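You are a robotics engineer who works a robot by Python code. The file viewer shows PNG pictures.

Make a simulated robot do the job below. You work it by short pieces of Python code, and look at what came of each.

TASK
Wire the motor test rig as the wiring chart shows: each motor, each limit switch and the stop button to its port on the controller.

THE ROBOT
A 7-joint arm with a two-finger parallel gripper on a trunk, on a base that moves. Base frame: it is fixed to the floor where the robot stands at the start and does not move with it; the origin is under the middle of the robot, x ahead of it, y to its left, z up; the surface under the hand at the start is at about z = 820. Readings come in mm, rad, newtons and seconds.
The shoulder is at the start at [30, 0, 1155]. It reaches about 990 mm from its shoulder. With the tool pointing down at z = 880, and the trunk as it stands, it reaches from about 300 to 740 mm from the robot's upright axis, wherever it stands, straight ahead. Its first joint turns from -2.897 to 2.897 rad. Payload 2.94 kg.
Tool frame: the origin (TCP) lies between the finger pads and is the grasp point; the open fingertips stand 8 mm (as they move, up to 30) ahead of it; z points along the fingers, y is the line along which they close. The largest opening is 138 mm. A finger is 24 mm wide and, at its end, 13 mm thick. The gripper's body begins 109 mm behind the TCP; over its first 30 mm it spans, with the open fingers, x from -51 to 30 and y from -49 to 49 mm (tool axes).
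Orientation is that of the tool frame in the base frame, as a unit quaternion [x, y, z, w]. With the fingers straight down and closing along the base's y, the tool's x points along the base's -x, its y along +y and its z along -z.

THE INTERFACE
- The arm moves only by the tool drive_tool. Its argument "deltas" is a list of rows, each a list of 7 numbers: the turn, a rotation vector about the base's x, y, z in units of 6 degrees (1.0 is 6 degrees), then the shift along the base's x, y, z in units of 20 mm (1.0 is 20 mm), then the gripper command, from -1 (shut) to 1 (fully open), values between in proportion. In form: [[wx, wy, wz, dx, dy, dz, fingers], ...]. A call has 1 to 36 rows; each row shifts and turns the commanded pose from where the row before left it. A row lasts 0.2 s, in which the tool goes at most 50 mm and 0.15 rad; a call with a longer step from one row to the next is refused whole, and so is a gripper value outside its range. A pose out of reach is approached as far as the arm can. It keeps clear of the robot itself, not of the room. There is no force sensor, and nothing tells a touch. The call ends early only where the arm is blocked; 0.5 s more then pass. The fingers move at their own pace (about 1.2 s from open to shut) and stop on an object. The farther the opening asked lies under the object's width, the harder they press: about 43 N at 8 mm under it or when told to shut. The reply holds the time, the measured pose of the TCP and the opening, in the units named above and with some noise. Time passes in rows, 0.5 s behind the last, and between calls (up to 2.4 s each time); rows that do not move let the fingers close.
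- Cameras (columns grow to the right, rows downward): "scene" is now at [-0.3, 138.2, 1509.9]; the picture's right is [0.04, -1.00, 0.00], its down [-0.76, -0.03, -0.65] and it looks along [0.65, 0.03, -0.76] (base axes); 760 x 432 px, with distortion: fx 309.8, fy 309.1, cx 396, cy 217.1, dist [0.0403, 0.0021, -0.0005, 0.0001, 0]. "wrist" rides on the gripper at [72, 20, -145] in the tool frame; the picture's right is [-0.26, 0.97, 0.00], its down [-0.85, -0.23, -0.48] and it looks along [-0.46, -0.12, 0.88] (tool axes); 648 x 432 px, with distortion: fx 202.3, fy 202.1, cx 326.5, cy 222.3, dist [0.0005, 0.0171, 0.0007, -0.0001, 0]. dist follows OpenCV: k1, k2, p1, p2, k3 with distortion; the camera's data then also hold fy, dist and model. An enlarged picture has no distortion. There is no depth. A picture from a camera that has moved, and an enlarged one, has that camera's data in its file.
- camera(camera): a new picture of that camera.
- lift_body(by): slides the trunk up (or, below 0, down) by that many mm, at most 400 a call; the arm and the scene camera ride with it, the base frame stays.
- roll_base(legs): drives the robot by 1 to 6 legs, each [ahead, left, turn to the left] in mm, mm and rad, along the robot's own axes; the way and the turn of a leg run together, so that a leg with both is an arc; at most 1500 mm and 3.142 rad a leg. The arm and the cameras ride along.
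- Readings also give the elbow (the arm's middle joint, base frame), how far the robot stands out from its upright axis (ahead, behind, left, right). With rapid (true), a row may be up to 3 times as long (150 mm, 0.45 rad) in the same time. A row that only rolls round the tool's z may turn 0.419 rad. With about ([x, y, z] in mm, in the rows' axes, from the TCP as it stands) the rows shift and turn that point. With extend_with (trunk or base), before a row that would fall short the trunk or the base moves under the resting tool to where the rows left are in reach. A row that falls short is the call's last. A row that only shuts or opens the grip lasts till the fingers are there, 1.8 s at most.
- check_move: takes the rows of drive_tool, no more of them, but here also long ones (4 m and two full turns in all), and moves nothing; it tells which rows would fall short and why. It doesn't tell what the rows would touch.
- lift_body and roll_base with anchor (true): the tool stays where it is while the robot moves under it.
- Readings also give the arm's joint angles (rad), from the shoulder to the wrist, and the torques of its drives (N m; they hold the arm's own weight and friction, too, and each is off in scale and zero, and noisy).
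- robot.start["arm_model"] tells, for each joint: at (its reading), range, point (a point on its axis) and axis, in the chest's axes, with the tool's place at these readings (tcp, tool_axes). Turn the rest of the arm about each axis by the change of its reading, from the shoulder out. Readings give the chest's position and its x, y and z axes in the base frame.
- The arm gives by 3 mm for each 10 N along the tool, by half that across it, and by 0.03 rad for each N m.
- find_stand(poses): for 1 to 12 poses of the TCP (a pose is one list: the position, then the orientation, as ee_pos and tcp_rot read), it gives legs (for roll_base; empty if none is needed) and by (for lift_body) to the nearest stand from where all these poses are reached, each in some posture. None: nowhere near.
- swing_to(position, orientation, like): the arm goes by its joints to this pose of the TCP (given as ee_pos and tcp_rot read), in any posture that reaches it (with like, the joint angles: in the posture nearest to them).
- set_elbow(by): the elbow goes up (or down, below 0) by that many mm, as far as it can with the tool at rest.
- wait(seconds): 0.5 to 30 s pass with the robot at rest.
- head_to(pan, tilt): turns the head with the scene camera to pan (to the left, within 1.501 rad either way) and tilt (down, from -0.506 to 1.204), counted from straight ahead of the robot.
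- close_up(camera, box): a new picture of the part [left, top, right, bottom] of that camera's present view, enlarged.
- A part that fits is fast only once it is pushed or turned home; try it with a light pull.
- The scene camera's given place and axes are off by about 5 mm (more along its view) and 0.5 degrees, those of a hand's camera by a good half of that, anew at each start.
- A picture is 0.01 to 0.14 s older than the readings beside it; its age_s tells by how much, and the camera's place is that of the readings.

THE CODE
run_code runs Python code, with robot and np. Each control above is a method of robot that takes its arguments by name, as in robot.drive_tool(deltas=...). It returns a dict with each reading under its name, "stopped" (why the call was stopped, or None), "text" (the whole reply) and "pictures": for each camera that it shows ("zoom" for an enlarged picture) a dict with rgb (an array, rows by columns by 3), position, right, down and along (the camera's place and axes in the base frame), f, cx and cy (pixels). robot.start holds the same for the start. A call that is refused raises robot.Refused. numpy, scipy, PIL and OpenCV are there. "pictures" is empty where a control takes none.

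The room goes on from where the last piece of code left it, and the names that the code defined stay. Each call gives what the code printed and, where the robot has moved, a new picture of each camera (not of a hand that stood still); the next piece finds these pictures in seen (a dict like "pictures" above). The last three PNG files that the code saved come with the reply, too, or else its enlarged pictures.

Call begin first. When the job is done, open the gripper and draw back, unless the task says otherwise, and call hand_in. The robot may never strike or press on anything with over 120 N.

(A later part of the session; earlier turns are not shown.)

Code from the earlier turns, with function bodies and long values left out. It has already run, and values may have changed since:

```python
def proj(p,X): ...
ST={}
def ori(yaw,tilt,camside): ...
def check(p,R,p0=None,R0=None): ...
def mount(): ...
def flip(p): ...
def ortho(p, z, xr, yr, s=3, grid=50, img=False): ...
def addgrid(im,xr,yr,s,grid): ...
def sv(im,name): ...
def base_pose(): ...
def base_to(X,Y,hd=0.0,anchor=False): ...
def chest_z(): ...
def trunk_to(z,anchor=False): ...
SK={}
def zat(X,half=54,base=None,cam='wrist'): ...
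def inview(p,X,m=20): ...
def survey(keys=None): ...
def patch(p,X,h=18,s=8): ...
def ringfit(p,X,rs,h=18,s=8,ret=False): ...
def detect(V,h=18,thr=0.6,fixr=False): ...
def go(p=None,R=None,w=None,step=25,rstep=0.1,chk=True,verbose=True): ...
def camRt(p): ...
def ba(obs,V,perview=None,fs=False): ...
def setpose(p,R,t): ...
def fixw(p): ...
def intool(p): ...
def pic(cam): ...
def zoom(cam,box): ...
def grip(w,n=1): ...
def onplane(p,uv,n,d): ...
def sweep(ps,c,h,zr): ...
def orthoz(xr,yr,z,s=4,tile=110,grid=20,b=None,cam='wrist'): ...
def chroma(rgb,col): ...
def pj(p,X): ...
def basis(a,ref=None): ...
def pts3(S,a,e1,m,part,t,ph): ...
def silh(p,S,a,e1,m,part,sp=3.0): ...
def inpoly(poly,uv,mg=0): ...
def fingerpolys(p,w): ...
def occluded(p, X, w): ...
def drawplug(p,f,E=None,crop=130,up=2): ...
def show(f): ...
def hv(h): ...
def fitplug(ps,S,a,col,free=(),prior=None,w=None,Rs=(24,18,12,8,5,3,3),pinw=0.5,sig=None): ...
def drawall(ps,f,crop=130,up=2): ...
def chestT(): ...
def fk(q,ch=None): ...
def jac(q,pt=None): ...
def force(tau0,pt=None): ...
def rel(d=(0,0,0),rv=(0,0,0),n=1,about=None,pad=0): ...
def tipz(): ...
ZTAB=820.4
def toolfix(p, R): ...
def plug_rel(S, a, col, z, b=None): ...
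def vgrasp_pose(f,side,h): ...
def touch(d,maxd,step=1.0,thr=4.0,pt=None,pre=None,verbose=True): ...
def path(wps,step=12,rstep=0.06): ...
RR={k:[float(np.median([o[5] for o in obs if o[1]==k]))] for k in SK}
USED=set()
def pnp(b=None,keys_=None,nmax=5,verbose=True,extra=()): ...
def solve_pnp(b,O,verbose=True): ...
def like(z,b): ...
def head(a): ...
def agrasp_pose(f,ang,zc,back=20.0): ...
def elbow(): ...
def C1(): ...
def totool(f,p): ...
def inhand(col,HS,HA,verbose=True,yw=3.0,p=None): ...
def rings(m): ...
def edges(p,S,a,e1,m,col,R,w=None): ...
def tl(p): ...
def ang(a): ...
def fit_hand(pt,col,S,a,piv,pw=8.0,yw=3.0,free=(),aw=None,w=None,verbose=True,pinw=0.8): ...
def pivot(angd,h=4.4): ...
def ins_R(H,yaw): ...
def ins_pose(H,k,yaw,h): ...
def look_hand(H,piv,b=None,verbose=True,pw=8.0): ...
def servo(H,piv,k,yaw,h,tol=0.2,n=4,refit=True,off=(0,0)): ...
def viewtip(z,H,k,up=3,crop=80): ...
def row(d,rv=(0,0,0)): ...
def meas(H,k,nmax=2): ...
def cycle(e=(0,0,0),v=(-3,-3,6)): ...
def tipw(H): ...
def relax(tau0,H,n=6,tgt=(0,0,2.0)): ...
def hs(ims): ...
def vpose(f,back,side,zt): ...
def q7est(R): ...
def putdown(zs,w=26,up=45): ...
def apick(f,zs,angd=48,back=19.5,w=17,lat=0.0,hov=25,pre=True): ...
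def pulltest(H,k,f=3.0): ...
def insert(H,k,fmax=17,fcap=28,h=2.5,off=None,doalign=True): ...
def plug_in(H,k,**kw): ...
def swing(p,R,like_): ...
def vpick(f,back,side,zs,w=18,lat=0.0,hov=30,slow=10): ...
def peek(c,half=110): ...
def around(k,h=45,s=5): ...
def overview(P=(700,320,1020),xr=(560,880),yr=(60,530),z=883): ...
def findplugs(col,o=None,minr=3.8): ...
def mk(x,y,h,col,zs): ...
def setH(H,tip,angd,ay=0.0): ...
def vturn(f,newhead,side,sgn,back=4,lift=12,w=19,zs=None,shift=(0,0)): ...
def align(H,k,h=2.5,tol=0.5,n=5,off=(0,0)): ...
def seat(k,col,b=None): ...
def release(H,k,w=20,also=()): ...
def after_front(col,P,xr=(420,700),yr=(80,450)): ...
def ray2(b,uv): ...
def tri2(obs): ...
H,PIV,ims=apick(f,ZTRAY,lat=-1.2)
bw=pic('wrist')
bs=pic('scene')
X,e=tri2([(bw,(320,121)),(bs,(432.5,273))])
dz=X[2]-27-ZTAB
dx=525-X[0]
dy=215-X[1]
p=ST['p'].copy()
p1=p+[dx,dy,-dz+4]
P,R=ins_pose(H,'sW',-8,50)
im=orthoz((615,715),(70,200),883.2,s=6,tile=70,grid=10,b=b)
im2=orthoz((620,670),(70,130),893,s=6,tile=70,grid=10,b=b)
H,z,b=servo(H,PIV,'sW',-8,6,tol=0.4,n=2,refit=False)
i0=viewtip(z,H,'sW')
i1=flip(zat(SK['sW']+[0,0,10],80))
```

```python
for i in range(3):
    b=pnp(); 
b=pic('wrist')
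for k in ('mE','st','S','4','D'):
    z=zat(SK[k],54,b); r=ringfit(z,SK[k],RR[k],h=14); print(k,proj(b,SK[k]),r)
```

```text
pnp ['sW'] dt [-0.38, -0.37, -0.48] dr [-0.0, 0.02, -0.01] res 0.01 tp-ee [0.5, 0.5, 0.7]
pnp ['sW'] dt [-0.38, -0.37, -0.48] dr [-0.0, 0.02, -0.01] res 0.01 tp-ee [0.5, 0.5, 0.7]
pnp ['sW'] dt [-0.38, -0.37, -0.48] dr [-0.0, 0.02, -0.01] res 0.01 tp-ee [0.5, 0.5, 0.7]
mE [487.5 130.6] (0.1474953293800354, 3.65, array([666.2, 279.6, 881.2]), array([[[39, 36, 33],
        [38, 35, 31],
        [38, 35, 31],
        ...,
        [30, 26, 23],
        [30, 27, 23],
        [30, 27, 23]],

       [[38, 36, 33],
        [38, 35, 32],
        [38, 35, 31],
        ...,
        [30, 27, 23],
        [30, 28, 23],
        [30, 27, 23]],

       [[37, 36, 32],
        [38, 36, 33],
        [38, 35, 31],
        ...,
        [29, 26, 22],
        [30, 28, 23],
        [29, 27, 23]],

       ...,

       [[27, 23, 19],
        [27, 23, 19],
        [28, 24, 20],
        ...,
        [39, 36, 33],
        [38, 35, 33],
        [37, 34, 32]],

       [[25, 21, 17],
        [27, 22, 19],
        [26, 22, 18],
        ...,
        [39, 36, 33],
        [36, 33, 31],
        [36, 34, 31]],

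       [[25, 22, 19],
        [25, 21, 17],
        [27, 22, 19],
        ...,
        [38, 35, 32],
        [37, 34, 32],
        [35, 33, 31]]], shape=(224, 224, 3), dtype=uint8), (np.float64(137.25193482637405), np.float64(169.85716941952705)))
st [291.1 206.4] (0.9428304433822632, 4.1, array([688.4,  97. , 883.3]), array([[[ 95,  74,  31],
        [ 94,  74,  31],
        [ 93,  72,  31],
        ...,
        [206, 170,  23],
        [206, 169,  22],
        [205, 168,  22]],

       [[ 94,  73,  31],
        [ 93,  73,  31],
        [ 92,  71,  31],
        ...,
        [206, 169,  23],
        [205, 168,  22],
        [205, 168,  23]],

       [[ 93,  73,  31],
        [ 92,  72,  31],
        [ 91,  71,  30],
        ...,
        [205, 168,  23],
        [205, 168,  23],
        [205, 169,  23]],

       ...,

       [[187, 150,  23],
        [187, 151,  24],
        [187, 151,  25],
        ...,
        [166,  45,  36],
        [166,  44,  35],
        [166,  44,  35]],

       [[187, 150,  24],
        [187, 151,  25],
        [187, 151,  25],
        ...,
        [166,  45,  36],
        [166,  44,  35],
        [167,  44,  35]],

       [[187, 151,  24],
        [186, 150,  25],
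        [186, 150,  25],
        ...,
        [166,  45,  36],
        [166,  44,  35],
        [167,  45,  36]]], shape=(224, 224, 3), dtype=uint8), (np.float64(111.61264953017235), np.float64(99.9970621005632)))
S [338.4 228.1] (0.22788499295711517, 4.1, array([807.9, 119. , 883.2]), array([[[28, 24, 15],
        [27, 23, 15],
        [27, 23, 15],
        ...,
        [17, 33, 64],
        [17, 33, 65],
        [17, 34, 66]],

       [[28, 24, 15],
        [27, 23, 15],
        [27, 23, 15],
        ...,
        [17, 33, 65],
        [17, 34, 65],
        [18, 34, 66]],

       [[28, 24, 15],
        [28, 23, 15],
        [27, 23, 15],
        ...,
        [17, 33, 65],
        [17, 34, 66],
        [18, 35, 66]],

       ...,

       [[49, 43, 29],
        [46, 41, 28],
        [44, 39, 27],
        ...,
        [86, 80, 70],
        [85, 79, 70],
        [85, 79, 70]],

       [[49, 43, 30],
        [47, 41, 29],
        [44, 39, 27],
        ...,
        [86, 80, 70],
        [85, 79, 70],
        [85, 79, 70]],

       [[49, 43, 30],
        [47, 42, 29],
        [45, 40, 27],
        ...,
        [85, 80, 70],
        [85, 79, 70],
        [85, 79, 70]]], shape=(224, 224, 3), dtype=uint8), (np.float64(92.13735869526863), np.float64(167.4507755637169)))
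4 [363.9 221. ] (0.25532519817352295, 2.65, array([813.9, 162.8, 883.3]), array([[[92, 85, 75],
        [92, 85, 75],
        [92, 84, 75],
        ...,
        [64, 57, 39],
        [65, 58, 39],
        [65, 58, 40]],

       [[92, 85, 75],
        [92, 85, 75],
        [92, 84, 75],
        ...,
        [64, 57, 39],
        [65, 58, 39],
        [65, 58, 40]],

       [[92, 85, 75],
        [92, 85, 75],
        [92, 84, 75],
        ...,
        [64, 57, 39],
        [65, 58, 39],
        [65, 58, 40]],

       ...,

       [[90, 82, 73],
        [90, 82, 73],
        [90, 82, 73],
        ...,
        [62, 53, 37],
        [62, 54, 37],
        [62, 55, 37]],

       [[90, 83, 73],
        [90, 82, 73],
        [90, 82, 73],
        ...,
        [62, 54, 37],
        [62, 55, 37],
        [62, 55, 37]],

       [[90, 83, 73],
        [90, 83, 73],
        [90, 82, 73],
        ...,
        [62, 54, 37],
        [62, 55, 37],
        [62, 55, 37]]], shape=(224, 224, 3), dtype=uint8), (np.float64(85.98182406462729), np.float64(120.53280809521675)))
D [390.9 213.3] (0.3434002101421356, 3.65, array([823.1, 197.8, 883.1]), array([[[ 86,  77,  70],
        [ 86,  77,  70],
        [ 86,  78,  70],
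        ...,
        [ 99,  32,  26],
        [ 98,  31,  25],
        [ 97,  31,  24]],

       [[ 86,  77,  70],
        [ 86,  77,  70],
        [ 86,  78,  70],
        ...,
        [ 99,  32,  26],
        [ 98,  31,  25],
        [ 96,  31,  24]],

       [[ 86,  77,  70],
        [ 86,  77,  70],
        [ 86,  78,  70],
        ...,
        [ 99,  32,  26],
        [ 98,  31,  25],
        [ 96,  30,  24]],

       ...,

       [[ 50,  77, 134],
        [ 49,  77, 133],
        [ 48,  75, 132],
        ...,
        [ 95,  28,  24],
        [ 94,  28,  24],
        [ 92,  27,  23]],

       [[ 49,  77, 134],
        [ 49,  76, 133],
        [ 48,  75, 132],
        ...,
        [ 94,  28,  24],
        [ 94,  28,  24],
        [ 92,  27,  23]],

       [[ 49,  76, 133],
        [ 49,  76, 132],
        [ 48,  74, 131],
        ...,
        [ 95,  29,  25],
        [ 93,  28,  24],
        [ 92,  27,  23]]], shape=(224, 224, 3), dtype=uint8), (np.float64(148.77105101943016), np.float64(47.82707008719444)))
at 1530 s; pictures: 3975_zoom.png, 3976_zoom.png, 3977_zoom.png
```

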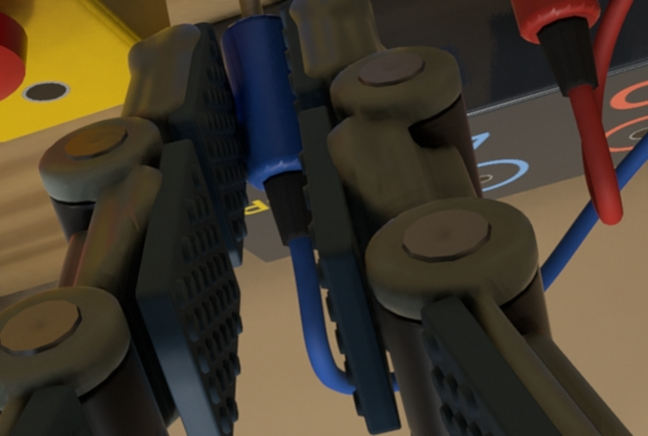

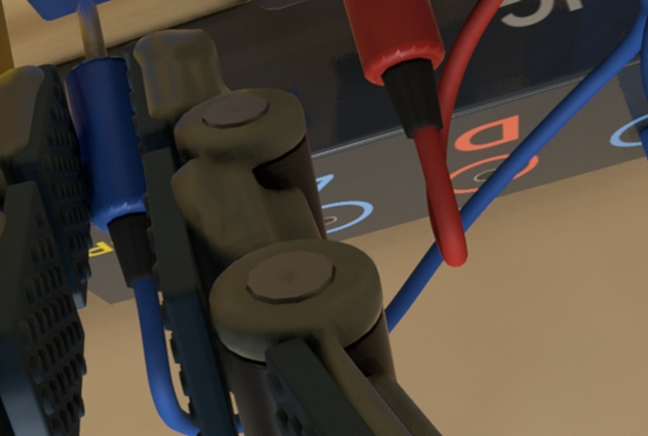

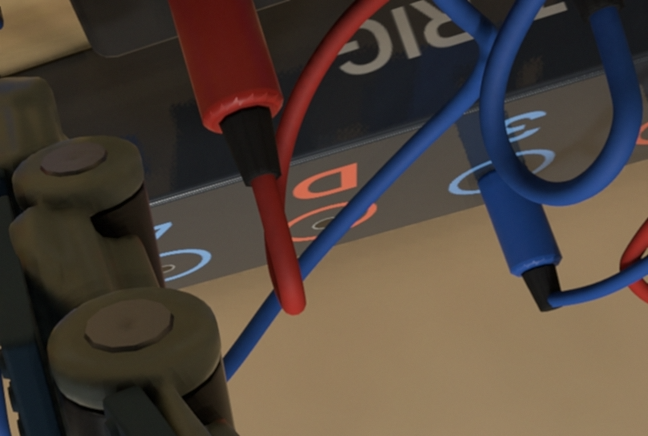

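```python
_pnp0=pnp; FORCE=set(); LASTOFF={}
def pnp(b=None,keys_=None,nmax=5,verbose=True,extra=()):
    b=b or pic('wrist'); cand=[]
    for k in (keys_ or SK):
        if k in USED: continue
        X=SK[k]
        if not inview(b,X,14) or proj(b,X)[1]>300: continue
        if k not in FORCE and occluded(b,X[None]+np.array([[0,0,0],[4,4,0],[-4,-4,0],[4,-4,0],[-4,4,0]]),ST['w']).any(): continue
        d=X-b['position']
        if -d[2]/np.linalg.norm(d)<0.2: continue
        cand.append((np.linalg.norm(d),k))
    cand.sort(); zs=list(extra); O=[]; n0=len(zs)
    for _,k in cand:
        X=SK[k]; zz=[z for z in zs if inview(z,X,45)]
        if not zz:
            if len(zs)-n0>=nmax: continue
            zs.append(zat(X,54,b)); zz=[zs[-1]]
        r=ringfit(zz[0],X,RR[k],h=14)
        if r[0]>0.7 and np.linalg.norm(r[2]-X)<7: z=zz[0]; uv=pj(z,r[2]); O.append((k,X,(uv-[z['cx'],z['cy']])/z['f'],r[0]))
    # start from the last good correction when the hand is still near where it was taken
    b0=b
    if LASTOFF and np.linalg.norm(ST['p']-LASTOFF['p'])<45 and np.linalg.norm(ST['R']-LASTOFF['R'])<0.15 and len(O)<2:
        Rc,t=camRt(b); b=setpose(b0,Rc,t+LASTOFF['d']); b['tR']=b0['tR']; b['tp']=b0['tp']+LASTOFF['d']
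    q=solve_pnp(b,O,verbose) if O else dict(b,pnp=0)
    if len(O)>=2:
        pt=np.array([12,0,45.]); LASTOFF.update(p=ST['p'].copy(),R=ST['R'].copy(),d=q['tp']+q['tR']@pt-b0['tp']-b0['tR']@pt)
    return q
FORCE={'st'}
b=pnp(); print(LASTOFF['d'], meas(H,'sW')[0])
ok=plug_in(H,'sW',fcap=22); print(ok)
```

```text
pnp ['sW', 'st'] dt [-0.47, -0.34, -0.42] dr [0.0, 0.02, -0.02] res 0.02 tp-ee [0.4, 0.5, 0.7]
[-0.5 -0.4 -0.5] [-0.5 -0.2  6. ]
align [0.64, -0.19, 3.52] 2
(0.6 -0.3 1.1|0 -0 -1) (0.6 -0.3 0.0|1 -0 -1) (-0.0 -0.1 -0.8|-0 -0 0) (0.8 -0.3 -2.6|-0 -0 0) (1.9 -1.1 -3.8|2 -0 0) (0.2 -0.2 -3.9|3 -2 2) (1.7 -1.0 -4.7|1 -1 4) (2.1 -0.5 -7.5|1 -0 3) (2.0 -0.4 -7.5|0 -0 4) (2.3 0.2 -8.0|0 -1 5) (2.3 0.2 -8.1|-0 -1 6) (1.0 0.4 -8.6|-1 -1 8) (2.9 -0.9 -10.5|-1 -1 10) (1.6 -0.3 -11.3|-1 -0 11) (1.6 -1.5 -11.6|-2 -0 13) (2.0 -0.0 -14.7|2 -0 8) (2.0 -0.0 -15.0|-2 -0 12) (1.7 -0.1 -14.8|-2 -0 14) (1.7 -0.1 -14.8|-3 -0 15) (1.4 -0.4 -14.5|-2 -1 18)
seated
pull [np.float64(12.2), np.float64(9.1), np.float64(6.3), np.float64(1.9), np.float64(2.1), np.float64(-1.1), np.float64(-3.4)] depth -14.54 -> -15.94
holds True
True
at 1543 s; pictures: scene, wrist, a.png
```

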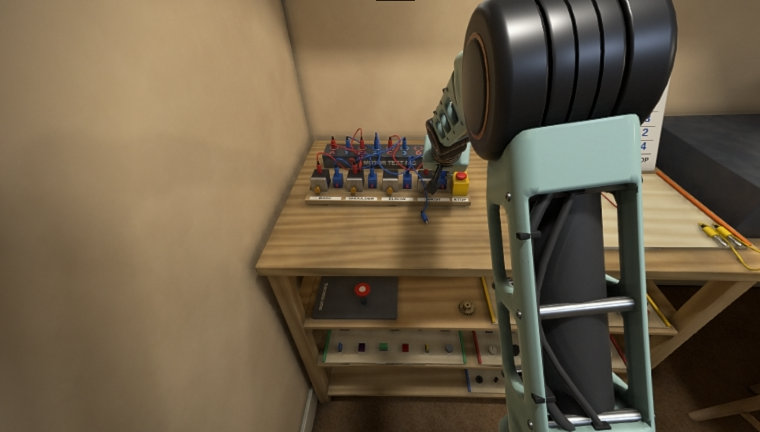

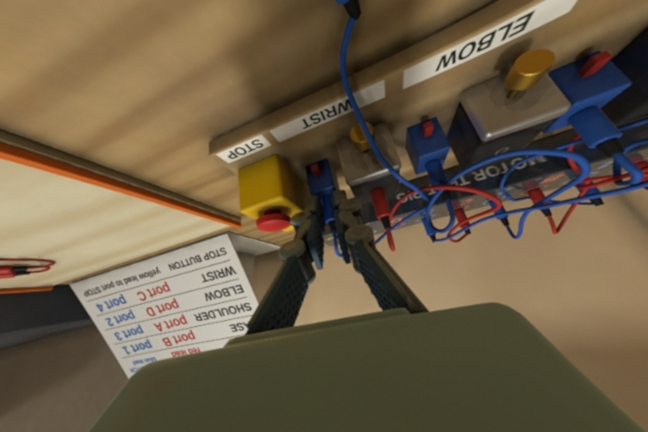

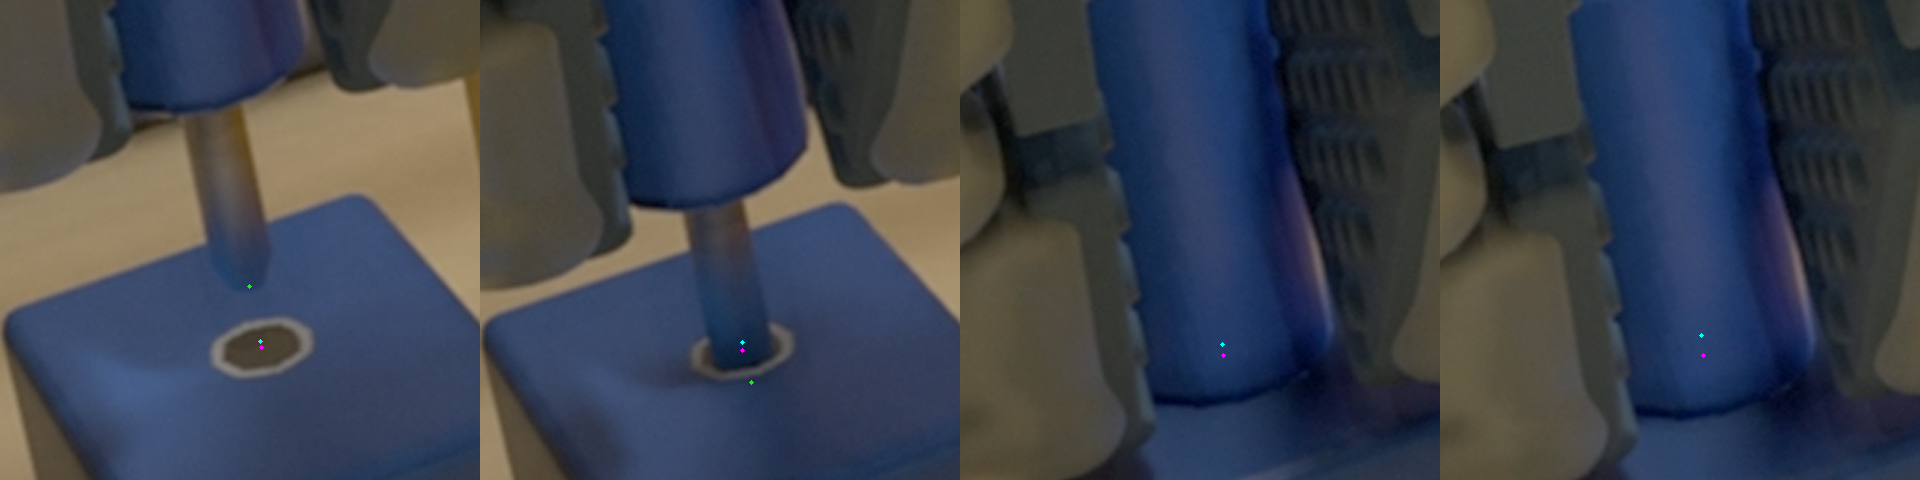

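```python
ims=release(H,'sW',w=16); sv(hs(ims),'a.png'); FORCE=set()
L=after_front('b',[520,200,960],yr=(60,330))
```

```text
relaxed [0.1 0.4 0.4]
width 15.8
seat sW gap -0.39 dxy [0.03, -0.09] n 107 med 0.73 pnp 2
at [ 561.7  200.5 1038.4] err [-1.7 -0.5  1.6] [0.3 0.2 0.3] w 16.7 q [-0.22, 0.39, -0.09, 1.23, -0.02, 1.27, 0.17]
chest 1099.2 tcp [ 561.8  200.2 1037. ]
at [519.1 199.3 961. ] err [ 0.9  0.7 -1. ] [-0.4 -0.2  0.1] w 129.1 q [-0.16, 0.72, -0.05, 1.29, 0.06, 1.31, 0.12]
pnp ['mE'] dt [0.2, -1.12, -0.12] dr [-0.03, -0.0, -0.03] res 0.02 tp-ee [-0.4, 0.8, 0.2]
plug 0 [555.1 193.8] head -166.5 area 313 len 26.8
at 1555 s; pictures: scene, wrist, a.png, c.png
```

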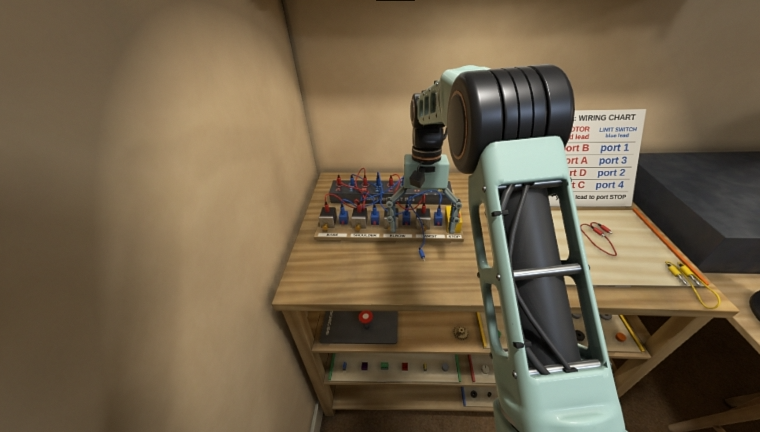

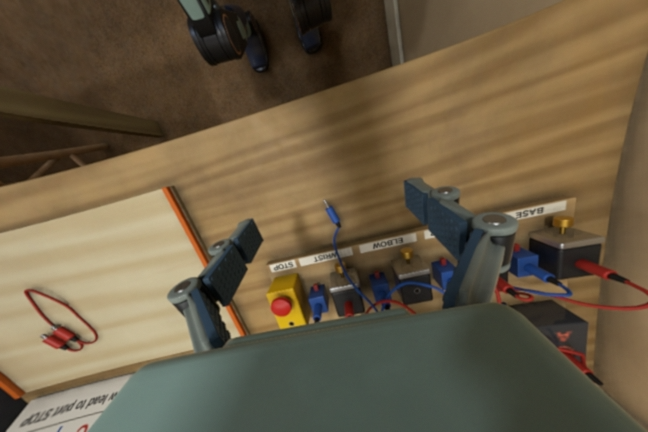

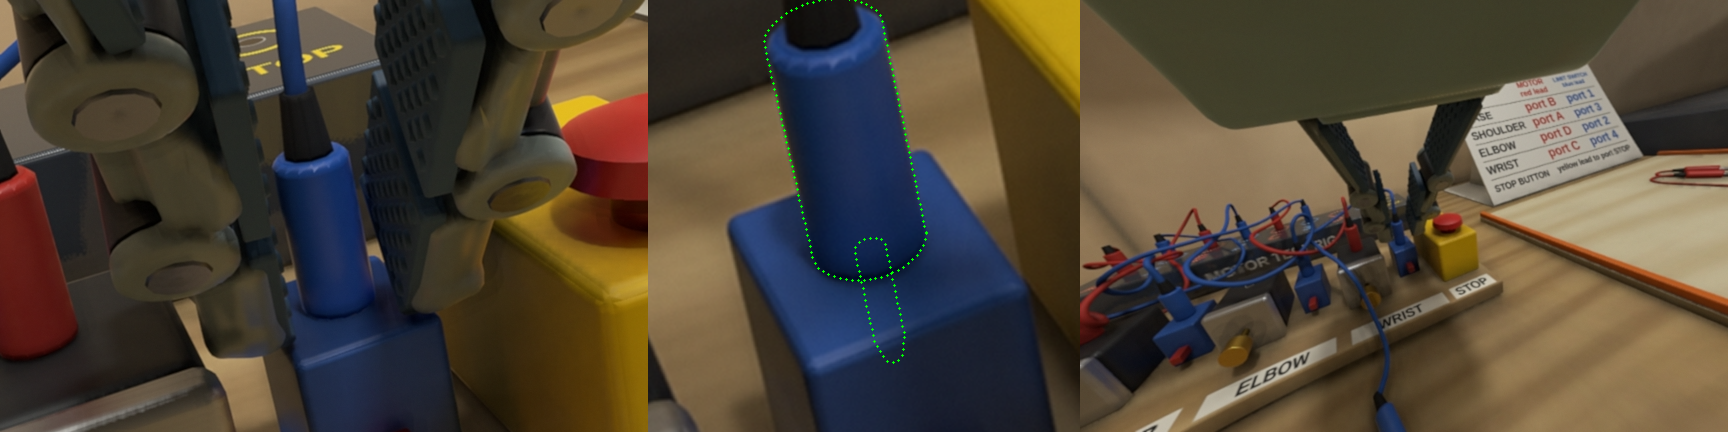

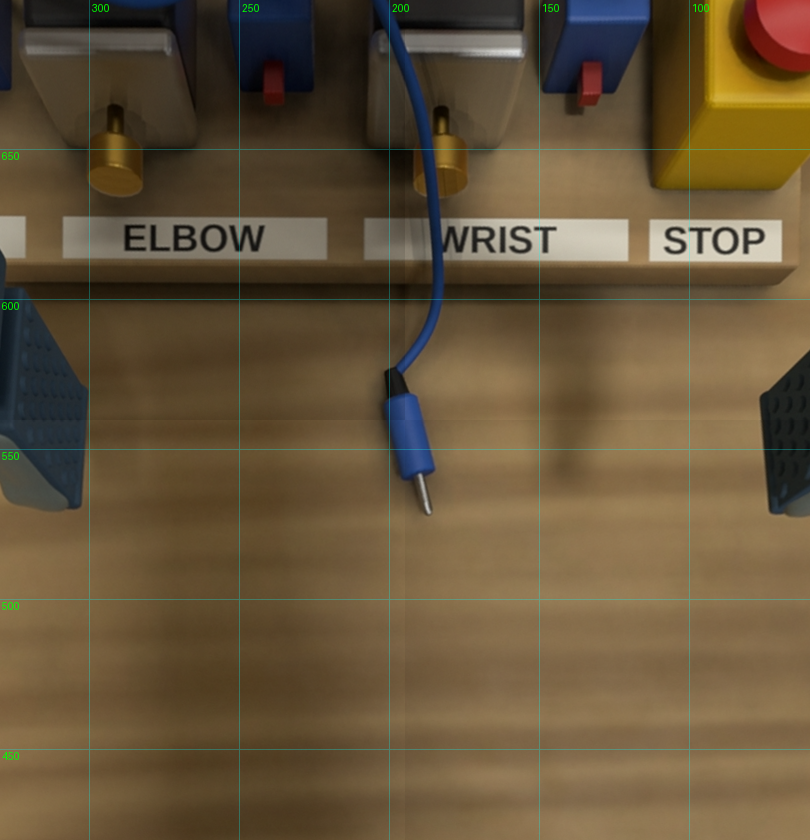

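```python
L=vturn(L[0],98,+1,-1,shift=(-32,-8))
```

```text
at [546.9 192.4 907.5] err [-0.5 -0.7 -0.6] [ 0.3 -0.   0.1] w 18.9 q [-0.14, 0.72, -0.01, 1.44, 0.0, 0.98, -0.09]
S [541.8, 190.76, 826.35] a [-0.969, -0.248, 0.0] head -165.7 n 159 med 0.47 {'rb': 5.95, 'Lb': 26.1, 'rp': 1.6, 'Lp': 13.9, 'ct': 2.5, 'rt': 0.9, 'rr': 3.7}
corr [-0.2 -0.3  0.1] [-0.3  0.1  0.8]
touch [(1.5, -0.7, 832.0), (3.0, -2.1, 830.8), (4.5, -0.2, 829.3), (6.0, -1.3, 826.8), (7.5, -0.2, 825.8), (9.0, -1.1, 824.7), (10.5, -1.6, 823.1), (12.0, 4.2, 823.0)]
contact height 2.6
width 12.1
turn -96.34555441503562
[-0.43, 0.83, -0.38, 1.46, 0.35, 0.93, 1.39] [539.6 222.7 860.1]
touch [(1.0, 1.1, 827.0), (2.0, 1.6, 826.2), (3.0, 0.5, 825.8), (4.0, 0.8, 823.8), (5.0, -0.0, 823.8), (6.0, 2.1, 822.7), (7.0, 3.9, 822.7)]
width 25.8
plug 0 [540.9 215. ] head 109.8 area 309 len 26.5
at 1578 s; pictures: scene, wrist, a.png
```

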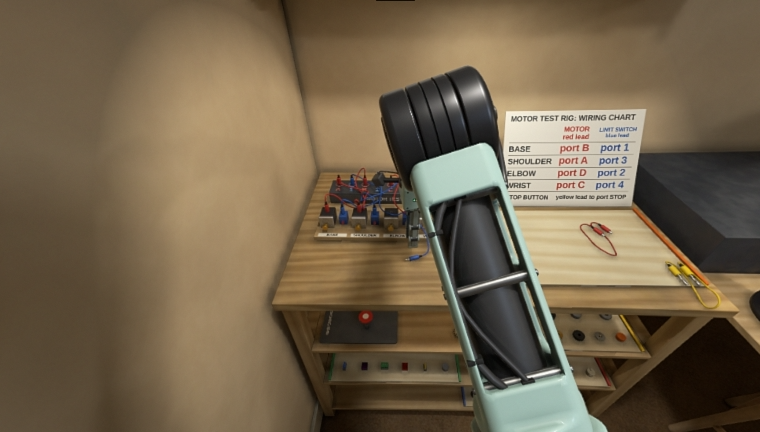

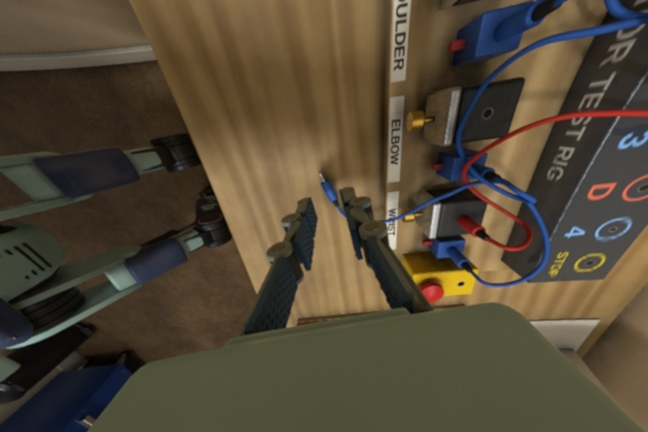

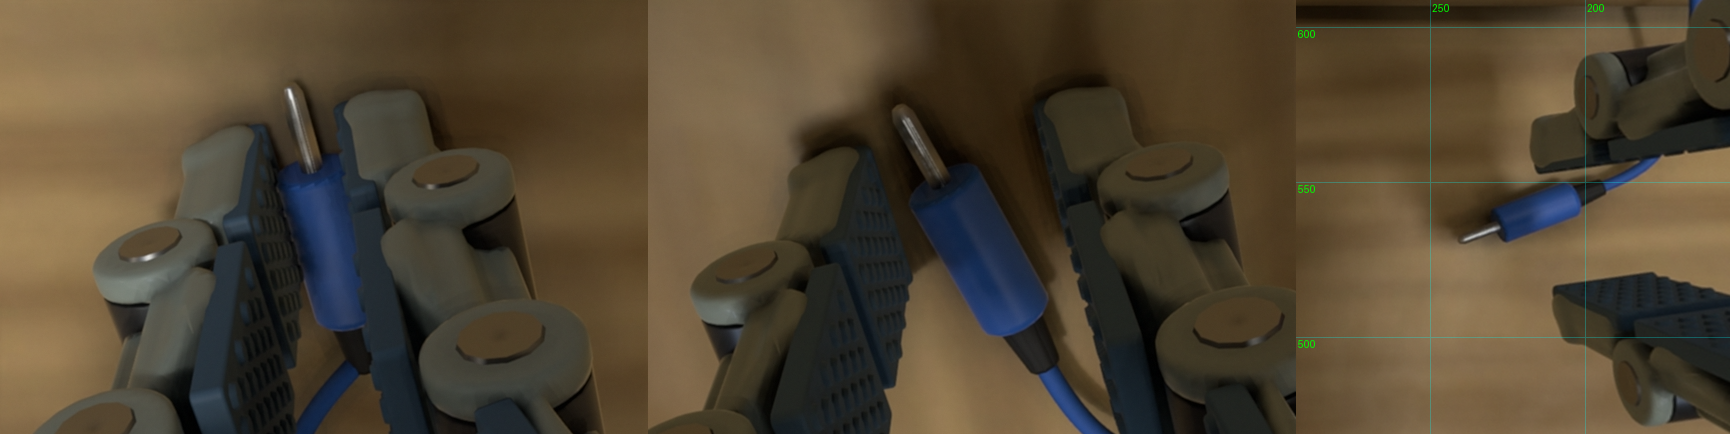

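```python
L=vturn(L[0],78,+1,-1,shift=(-6,5))
```

```text
at [538.2 225.1 906.1] err [-0.4 -1.6  0.8] [0.  0.  0.3] w 19.2 q [-0.42, 0.74, -0.36, 1.46, 0.29, 0.99, 1.23]
S [535.16, 227.2, 826.35] a [-0.358, 0.934, 0.001] head 111.0 n 171 med 0.5 {'rb': 5.95, 'Lb': 26.1, 'rp': 1.6, 'Lp': 13.9, 'ct': 2.5, 'rt': 0.9, 'rr': 3.7}
corr [-1.6  1.9  1.8] [ 0.1 -0.   1. ]
touch [(1.5, -0.3, 829.3), (3.0, -1.7, 826.5), (4.5, -0.3, 825.4), (6.0, -0.4, 823.9), (7.5, 3.2, 823.5)]
contact height 3.1
width 11.5
turn -32.99577679261972
[-0.48, 0.86, -0.46, 1.42, 0.42, 0.96, 1.71] [548.7 229.4 862. ]
touch [(1.0, -1.0, 826.3), (2.0, -1.5, 825.2), (3.0, -0.4, 823.8), (4.0, -0.6, 822.8), (5.0, 2.4, 822.8), (6.0, 4.9, 822.8)]
width 26.1
plug 0 [544.  221.3] head 95.3 area 315 len 26.6
at 1596 s; pictures: scene, wrist, a.png
```

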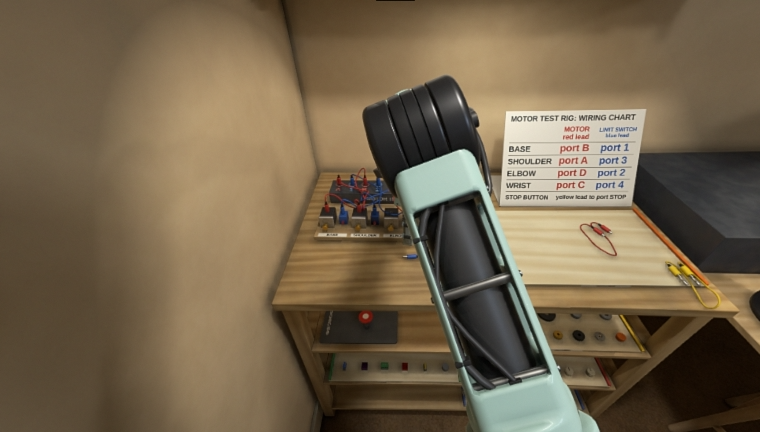

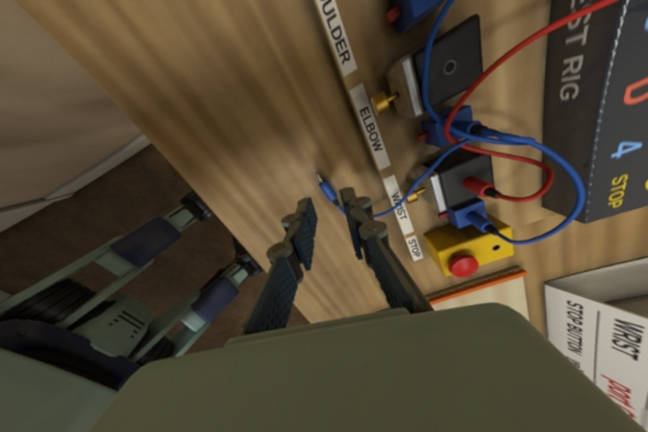

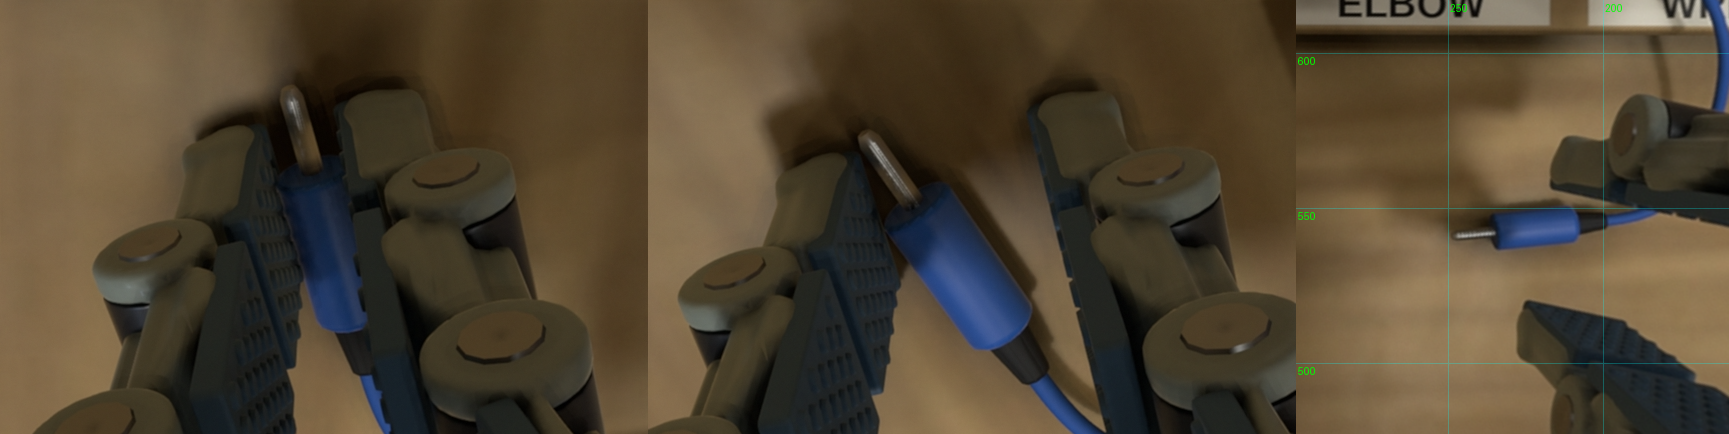

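```python
f=L[0]
go([545,200,950],ori(-85,-20,-1),w=24,step=15)
H,PIV,ims=apick(f,ZTAB,back=19.5)
sv(hs(ims),'a.png')
```

```text
at [545.9 201.6 950. ] err [-0.9 -1.6  0. ] [-0.1  0.1  0.3] w 24.0 q [-0.16, 0.7, -0.28, 1.42, 0.58, 1.16, 1.17]
at [545.2 203.5 911.7] err [ 0.4 -0.3  0.3] [ 0.3  0.2 -0.3] w 22.0 q [0.14, 0.91, -0.09, 1.36, 0.9, 1.33, 0.84]
elbow [ 281.2   68.7 1293.3]
S [543.08, 234.98, 826.35] a [-0.098, 0.995, -0.0] head 95.6 n 112 med 0.73 {'rb': 5.95, 'Lb': 26.1, 'rp': 1.6, 'Lp': 13.9, 'ct': 2.5, 'rt': 0.9, 'rr': 3.7}
corr [ 0.4 -0.1  1.4] [-0.3 -0.4  0.4]
S [543.71, 234.01, 826.35] a [-0.094, 0.996, -0.0] head 95.4 n 118 med 0.5 {'rb': 5.95, 'Lb': 26.1, 'rp': 1.6, 'Lp': 13.9, 'ct': 2.5, 'rt': 0.9, 'rr': 3.7}
corr [ 0.7  0.1 -1. ] [-0.2 -0.3  0.2]
touch [(1.0, 0.2, 826.5), (2.0, 0.1, 825.5), (3.0, -0.4, 825.6), (4.0, 0.0, 823.6), (5.0, -0.0, 822.6), (6.0, 1.2, 822.1), (7.0, 2.6, 822.1), (8.0, 5.2, 821.4)]
width 12.0
contact height 0.4 table-based S [4.87, -0.3, 39.45] ang 41.5
hand S [5.23, -0.17, 38.61] ang 42.85 ay -2.21 tip [14.68, -0.71, 48.8] pivoff 0.0 back 20.5 n 95 med 0.55 {}
hand S [5.25, -0.23, 38.67] ang 42.86 ay -2.39 tip [14.7, -0.81, 48.85] pivoff 0.03 back 20.6 n 119 med 0.5 {}
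at 1611 s; pictures: scene, wrist, a.png
```

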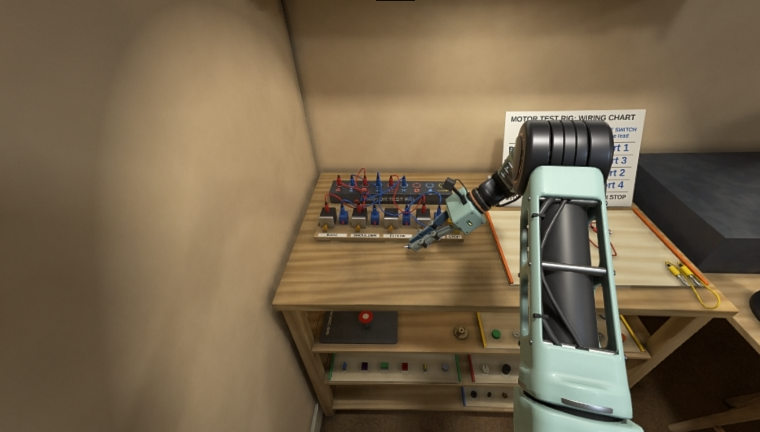

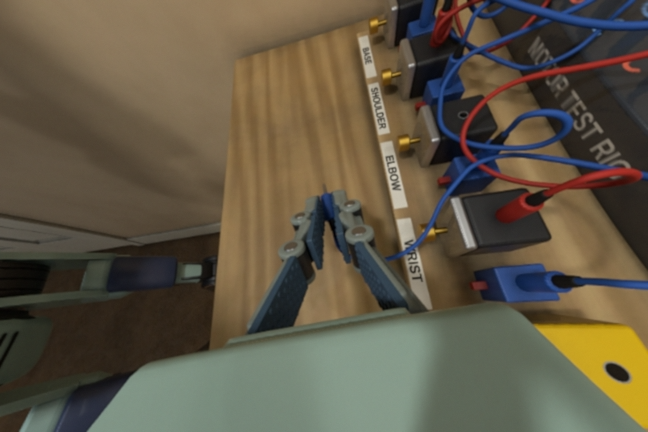

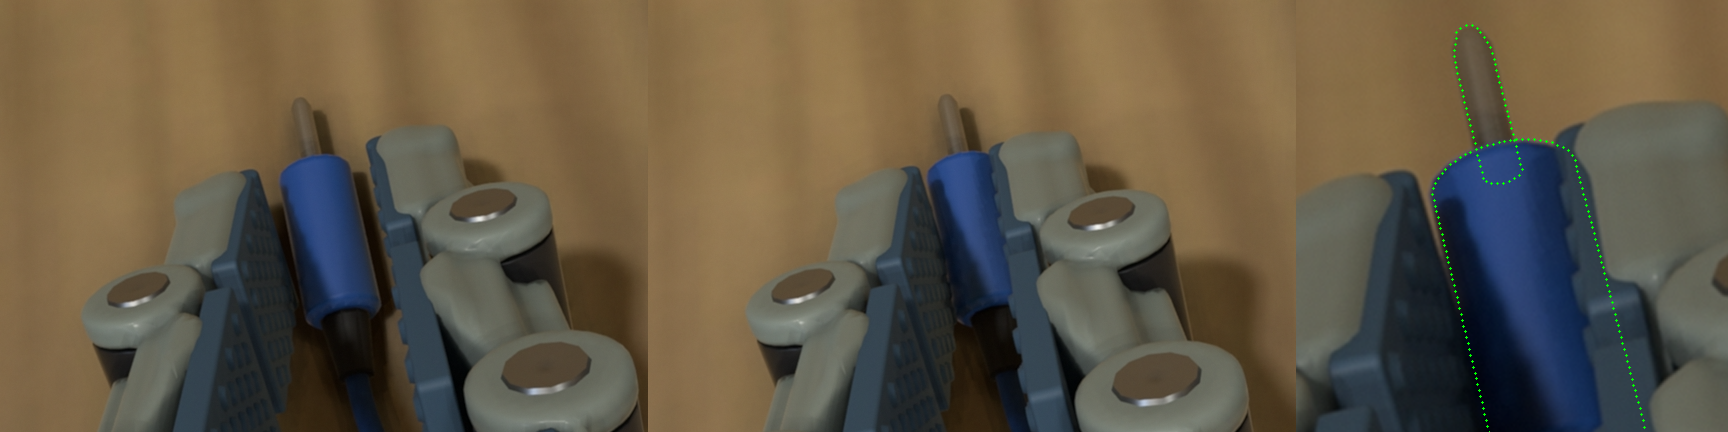

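```python
path([([565,215,990],ori(-70,-25,-1)),([610,200,1080],ori(-30,5,-1)),([650,165,1135],ori(0,35,-1))],step=12,rstep=0.07)
z=peek([700,180,930],60); z2=zat(np.array([720,180,920.]),100)
sv(hs([z,flip(z2)]),'a.png'); print(elbow())
```

```text
at [ 650.5  165.1 1134. ] err [-0.5 -0.1  1. ] [0.2 0.4 0.2] w 12.0 q [-0.25, 0.4, -0.22, 1.45, 0.04, 0.68, 0.07]
[ 144.5  150.5 1417.6]
at 1618 s; pictures: scene, wrist, a.png
```

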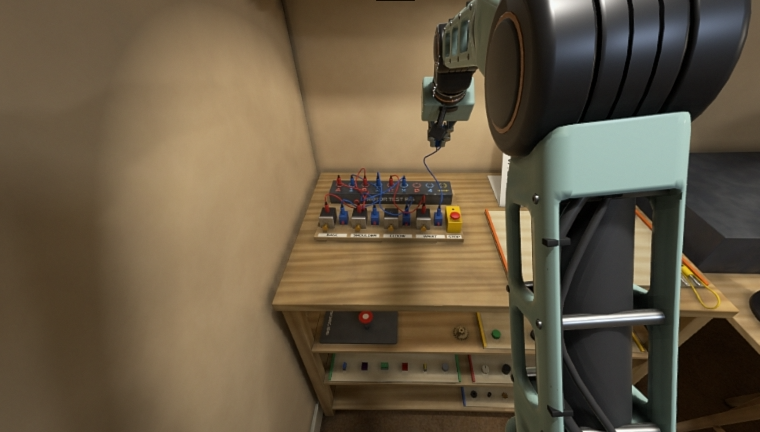

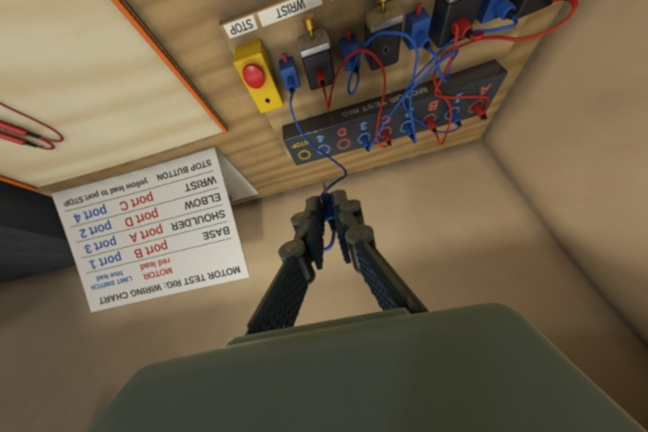

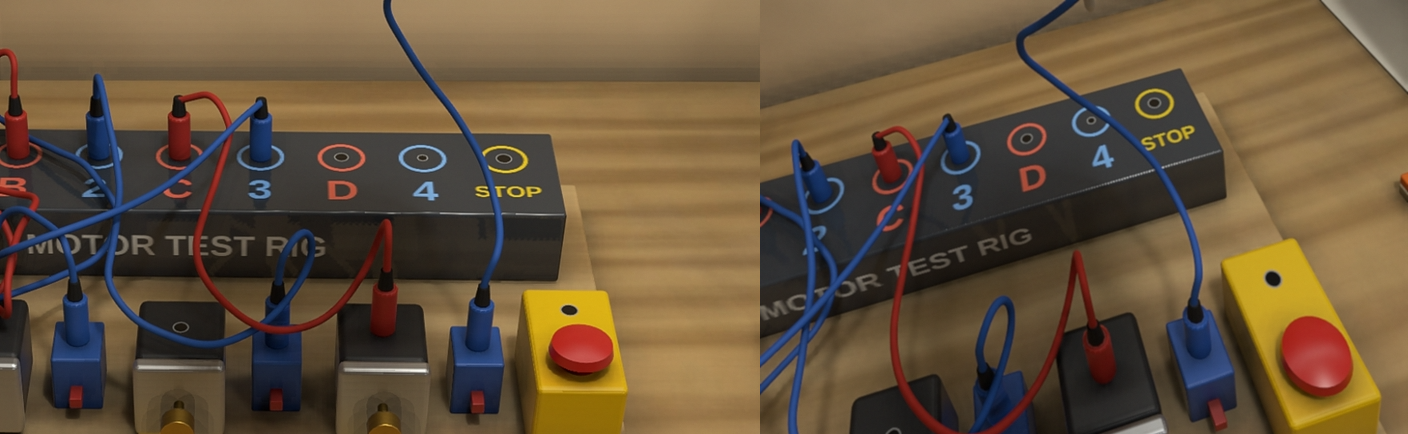

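```python
P,R=ins_pose(H,'4',0,130)
base_to(22,130,anchor=True)
go([735,160,1090],R,step=10)
trunk_to(980,anchor=True)
P,R=ins_pose(H,'4',0,60); go(P,R,step=8); z0=zat(SK['4']+[0,0,30],140)
H,z,b=servo(H,PIV,'4',0,18,tol=0.4,n=3)
sv(hs([flip(z0),flip(z),flip(zat(SK['4']+[0,0,20],140))]),'a.png'); print(elbow())
```

```text
base (array([ 21.3, 133. ]), 0.014999999999999958) tcp [ 648.2  164.2 1135. ]
at [ 734.5  158.4 1088.8] err [0.5 1.6 1.2] [-0.  -0.3 -0.1] w 12.0 q [-0.15, 0.41, -0.15, 1.63, 0.13, 0.36, -0.05]
chest 979.8 tcp [ 735.3  160.6 1088.8]
at [792.  158.8 989.2] err [ 0.5  0.6 -0.1] [-0.   0.3 -0. ] w 11.7 q [-0.13, 0.55, -0.15, 1.36, 0.14, 0.48, -0.05]
servo e [0.23, -0.2, -42.96] rv [-0.2, -0.4, -0.1] ang 43.5 tip [14.85, -0.48, 48.46] pnp 3 med 0.5
servo e [-0.93, -0.33, -0.2] rv [-0.3, -0.0, -0.1] ang 43.2 tip [14.73, -0.48, 48.63] pnp 3 med 0.4
servo e [0.25, -0.22, -0.48] rv [-0.3, -0.0, -0.1] ang 43.2 tip [14.73, -0.48, 48.62] pnp 3 med 0.49
[ 275.2  158.1 1261.8]
at 1632 s; pictures: scene, wrist, a.png
```

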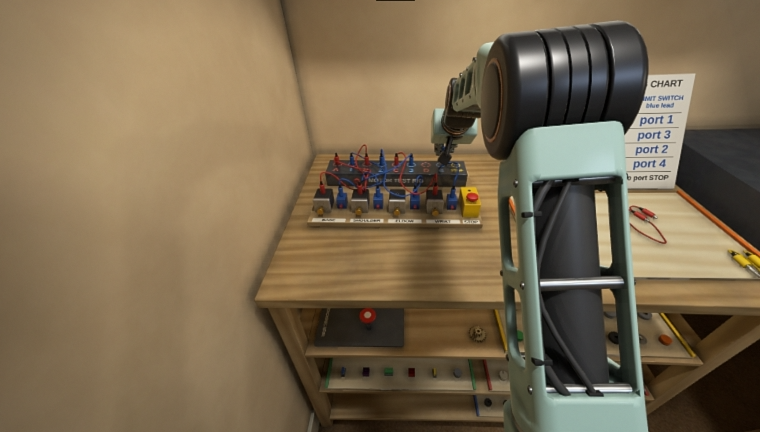

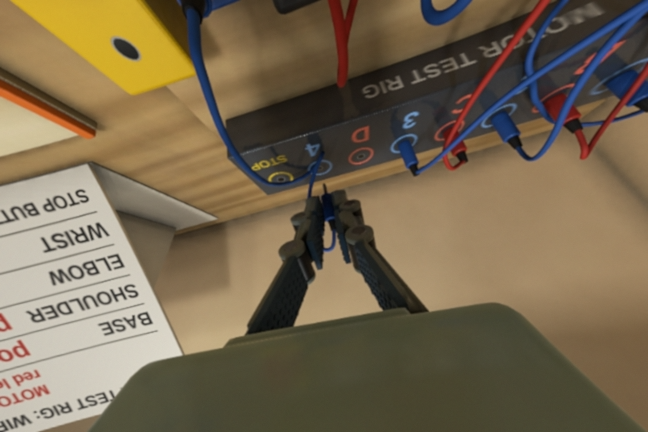

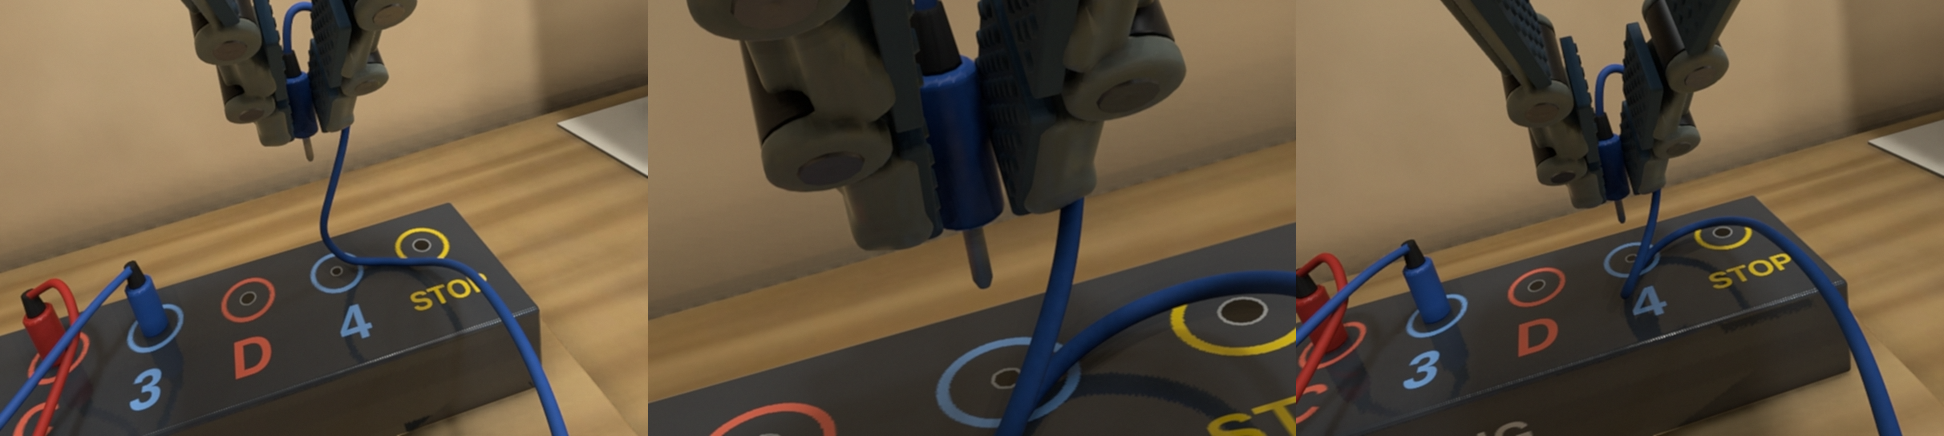

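```python
rel([0,14,0],n=3); rel([0,0,-13],n=4); z0=zat(SK['4']+[0,0,10],90)
rel([0,-14,0],n=4); z1=zat(SK['4']+[0,0,10],90)
sv(hs([flip(z0),flip(z1)]),'a.png'); print(meas(H,'4')[0])
```

```text
[-0.1  0.2  4.6]
at 1636 s; pictures: scene, wrist, a.png
```

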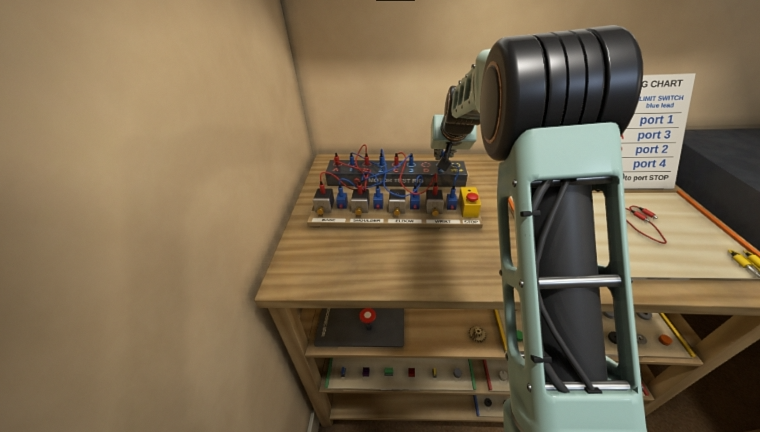

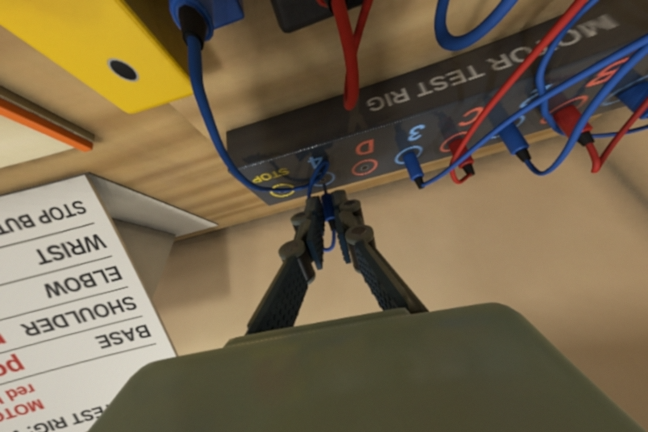

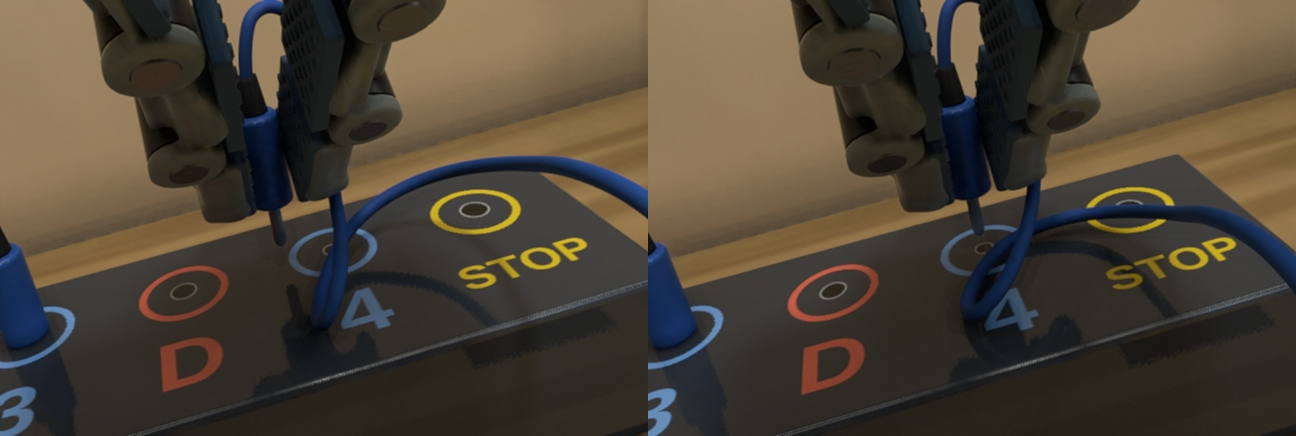

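```python
P,R=ins_pose(H,'4',0,0)
path([(P+[-10,-5,55],R),(P+[-60,-25,60],R),(P+[-66,-28,22],R)],step=7); z0=zat(SK['4']+[-40,-15,10],120)
path([(P+[-35,-20,16],R),(P+[0,0,14],R)],step=6); z1=zat(SK['4']+[-10,-10,10],120)
sv(hs([flip(z0),flip(z1)]),'a.png'); print(meas(H,'4')[0])
```

```text
at [725.9 130.2 951.2] err [ 0.5  1.  -0.4] [ 0.3  0.1 -0.1] w 11.7 q [-0.05, 0.4, -0.09, 1.7, 0.17, 0.29, -0.14]
at [792.7 160.2 941.2] err [-0.3 -1.   1.6] [-0.1 -0.1  0.2] w 11.7 q [-0.13, 0.59, -0.14, 1.43, 0.14, 0.38, -0.04]
[ 0.6  1.7 12.6]
at 1644 s; pictures: scene, wrist, a.png
```

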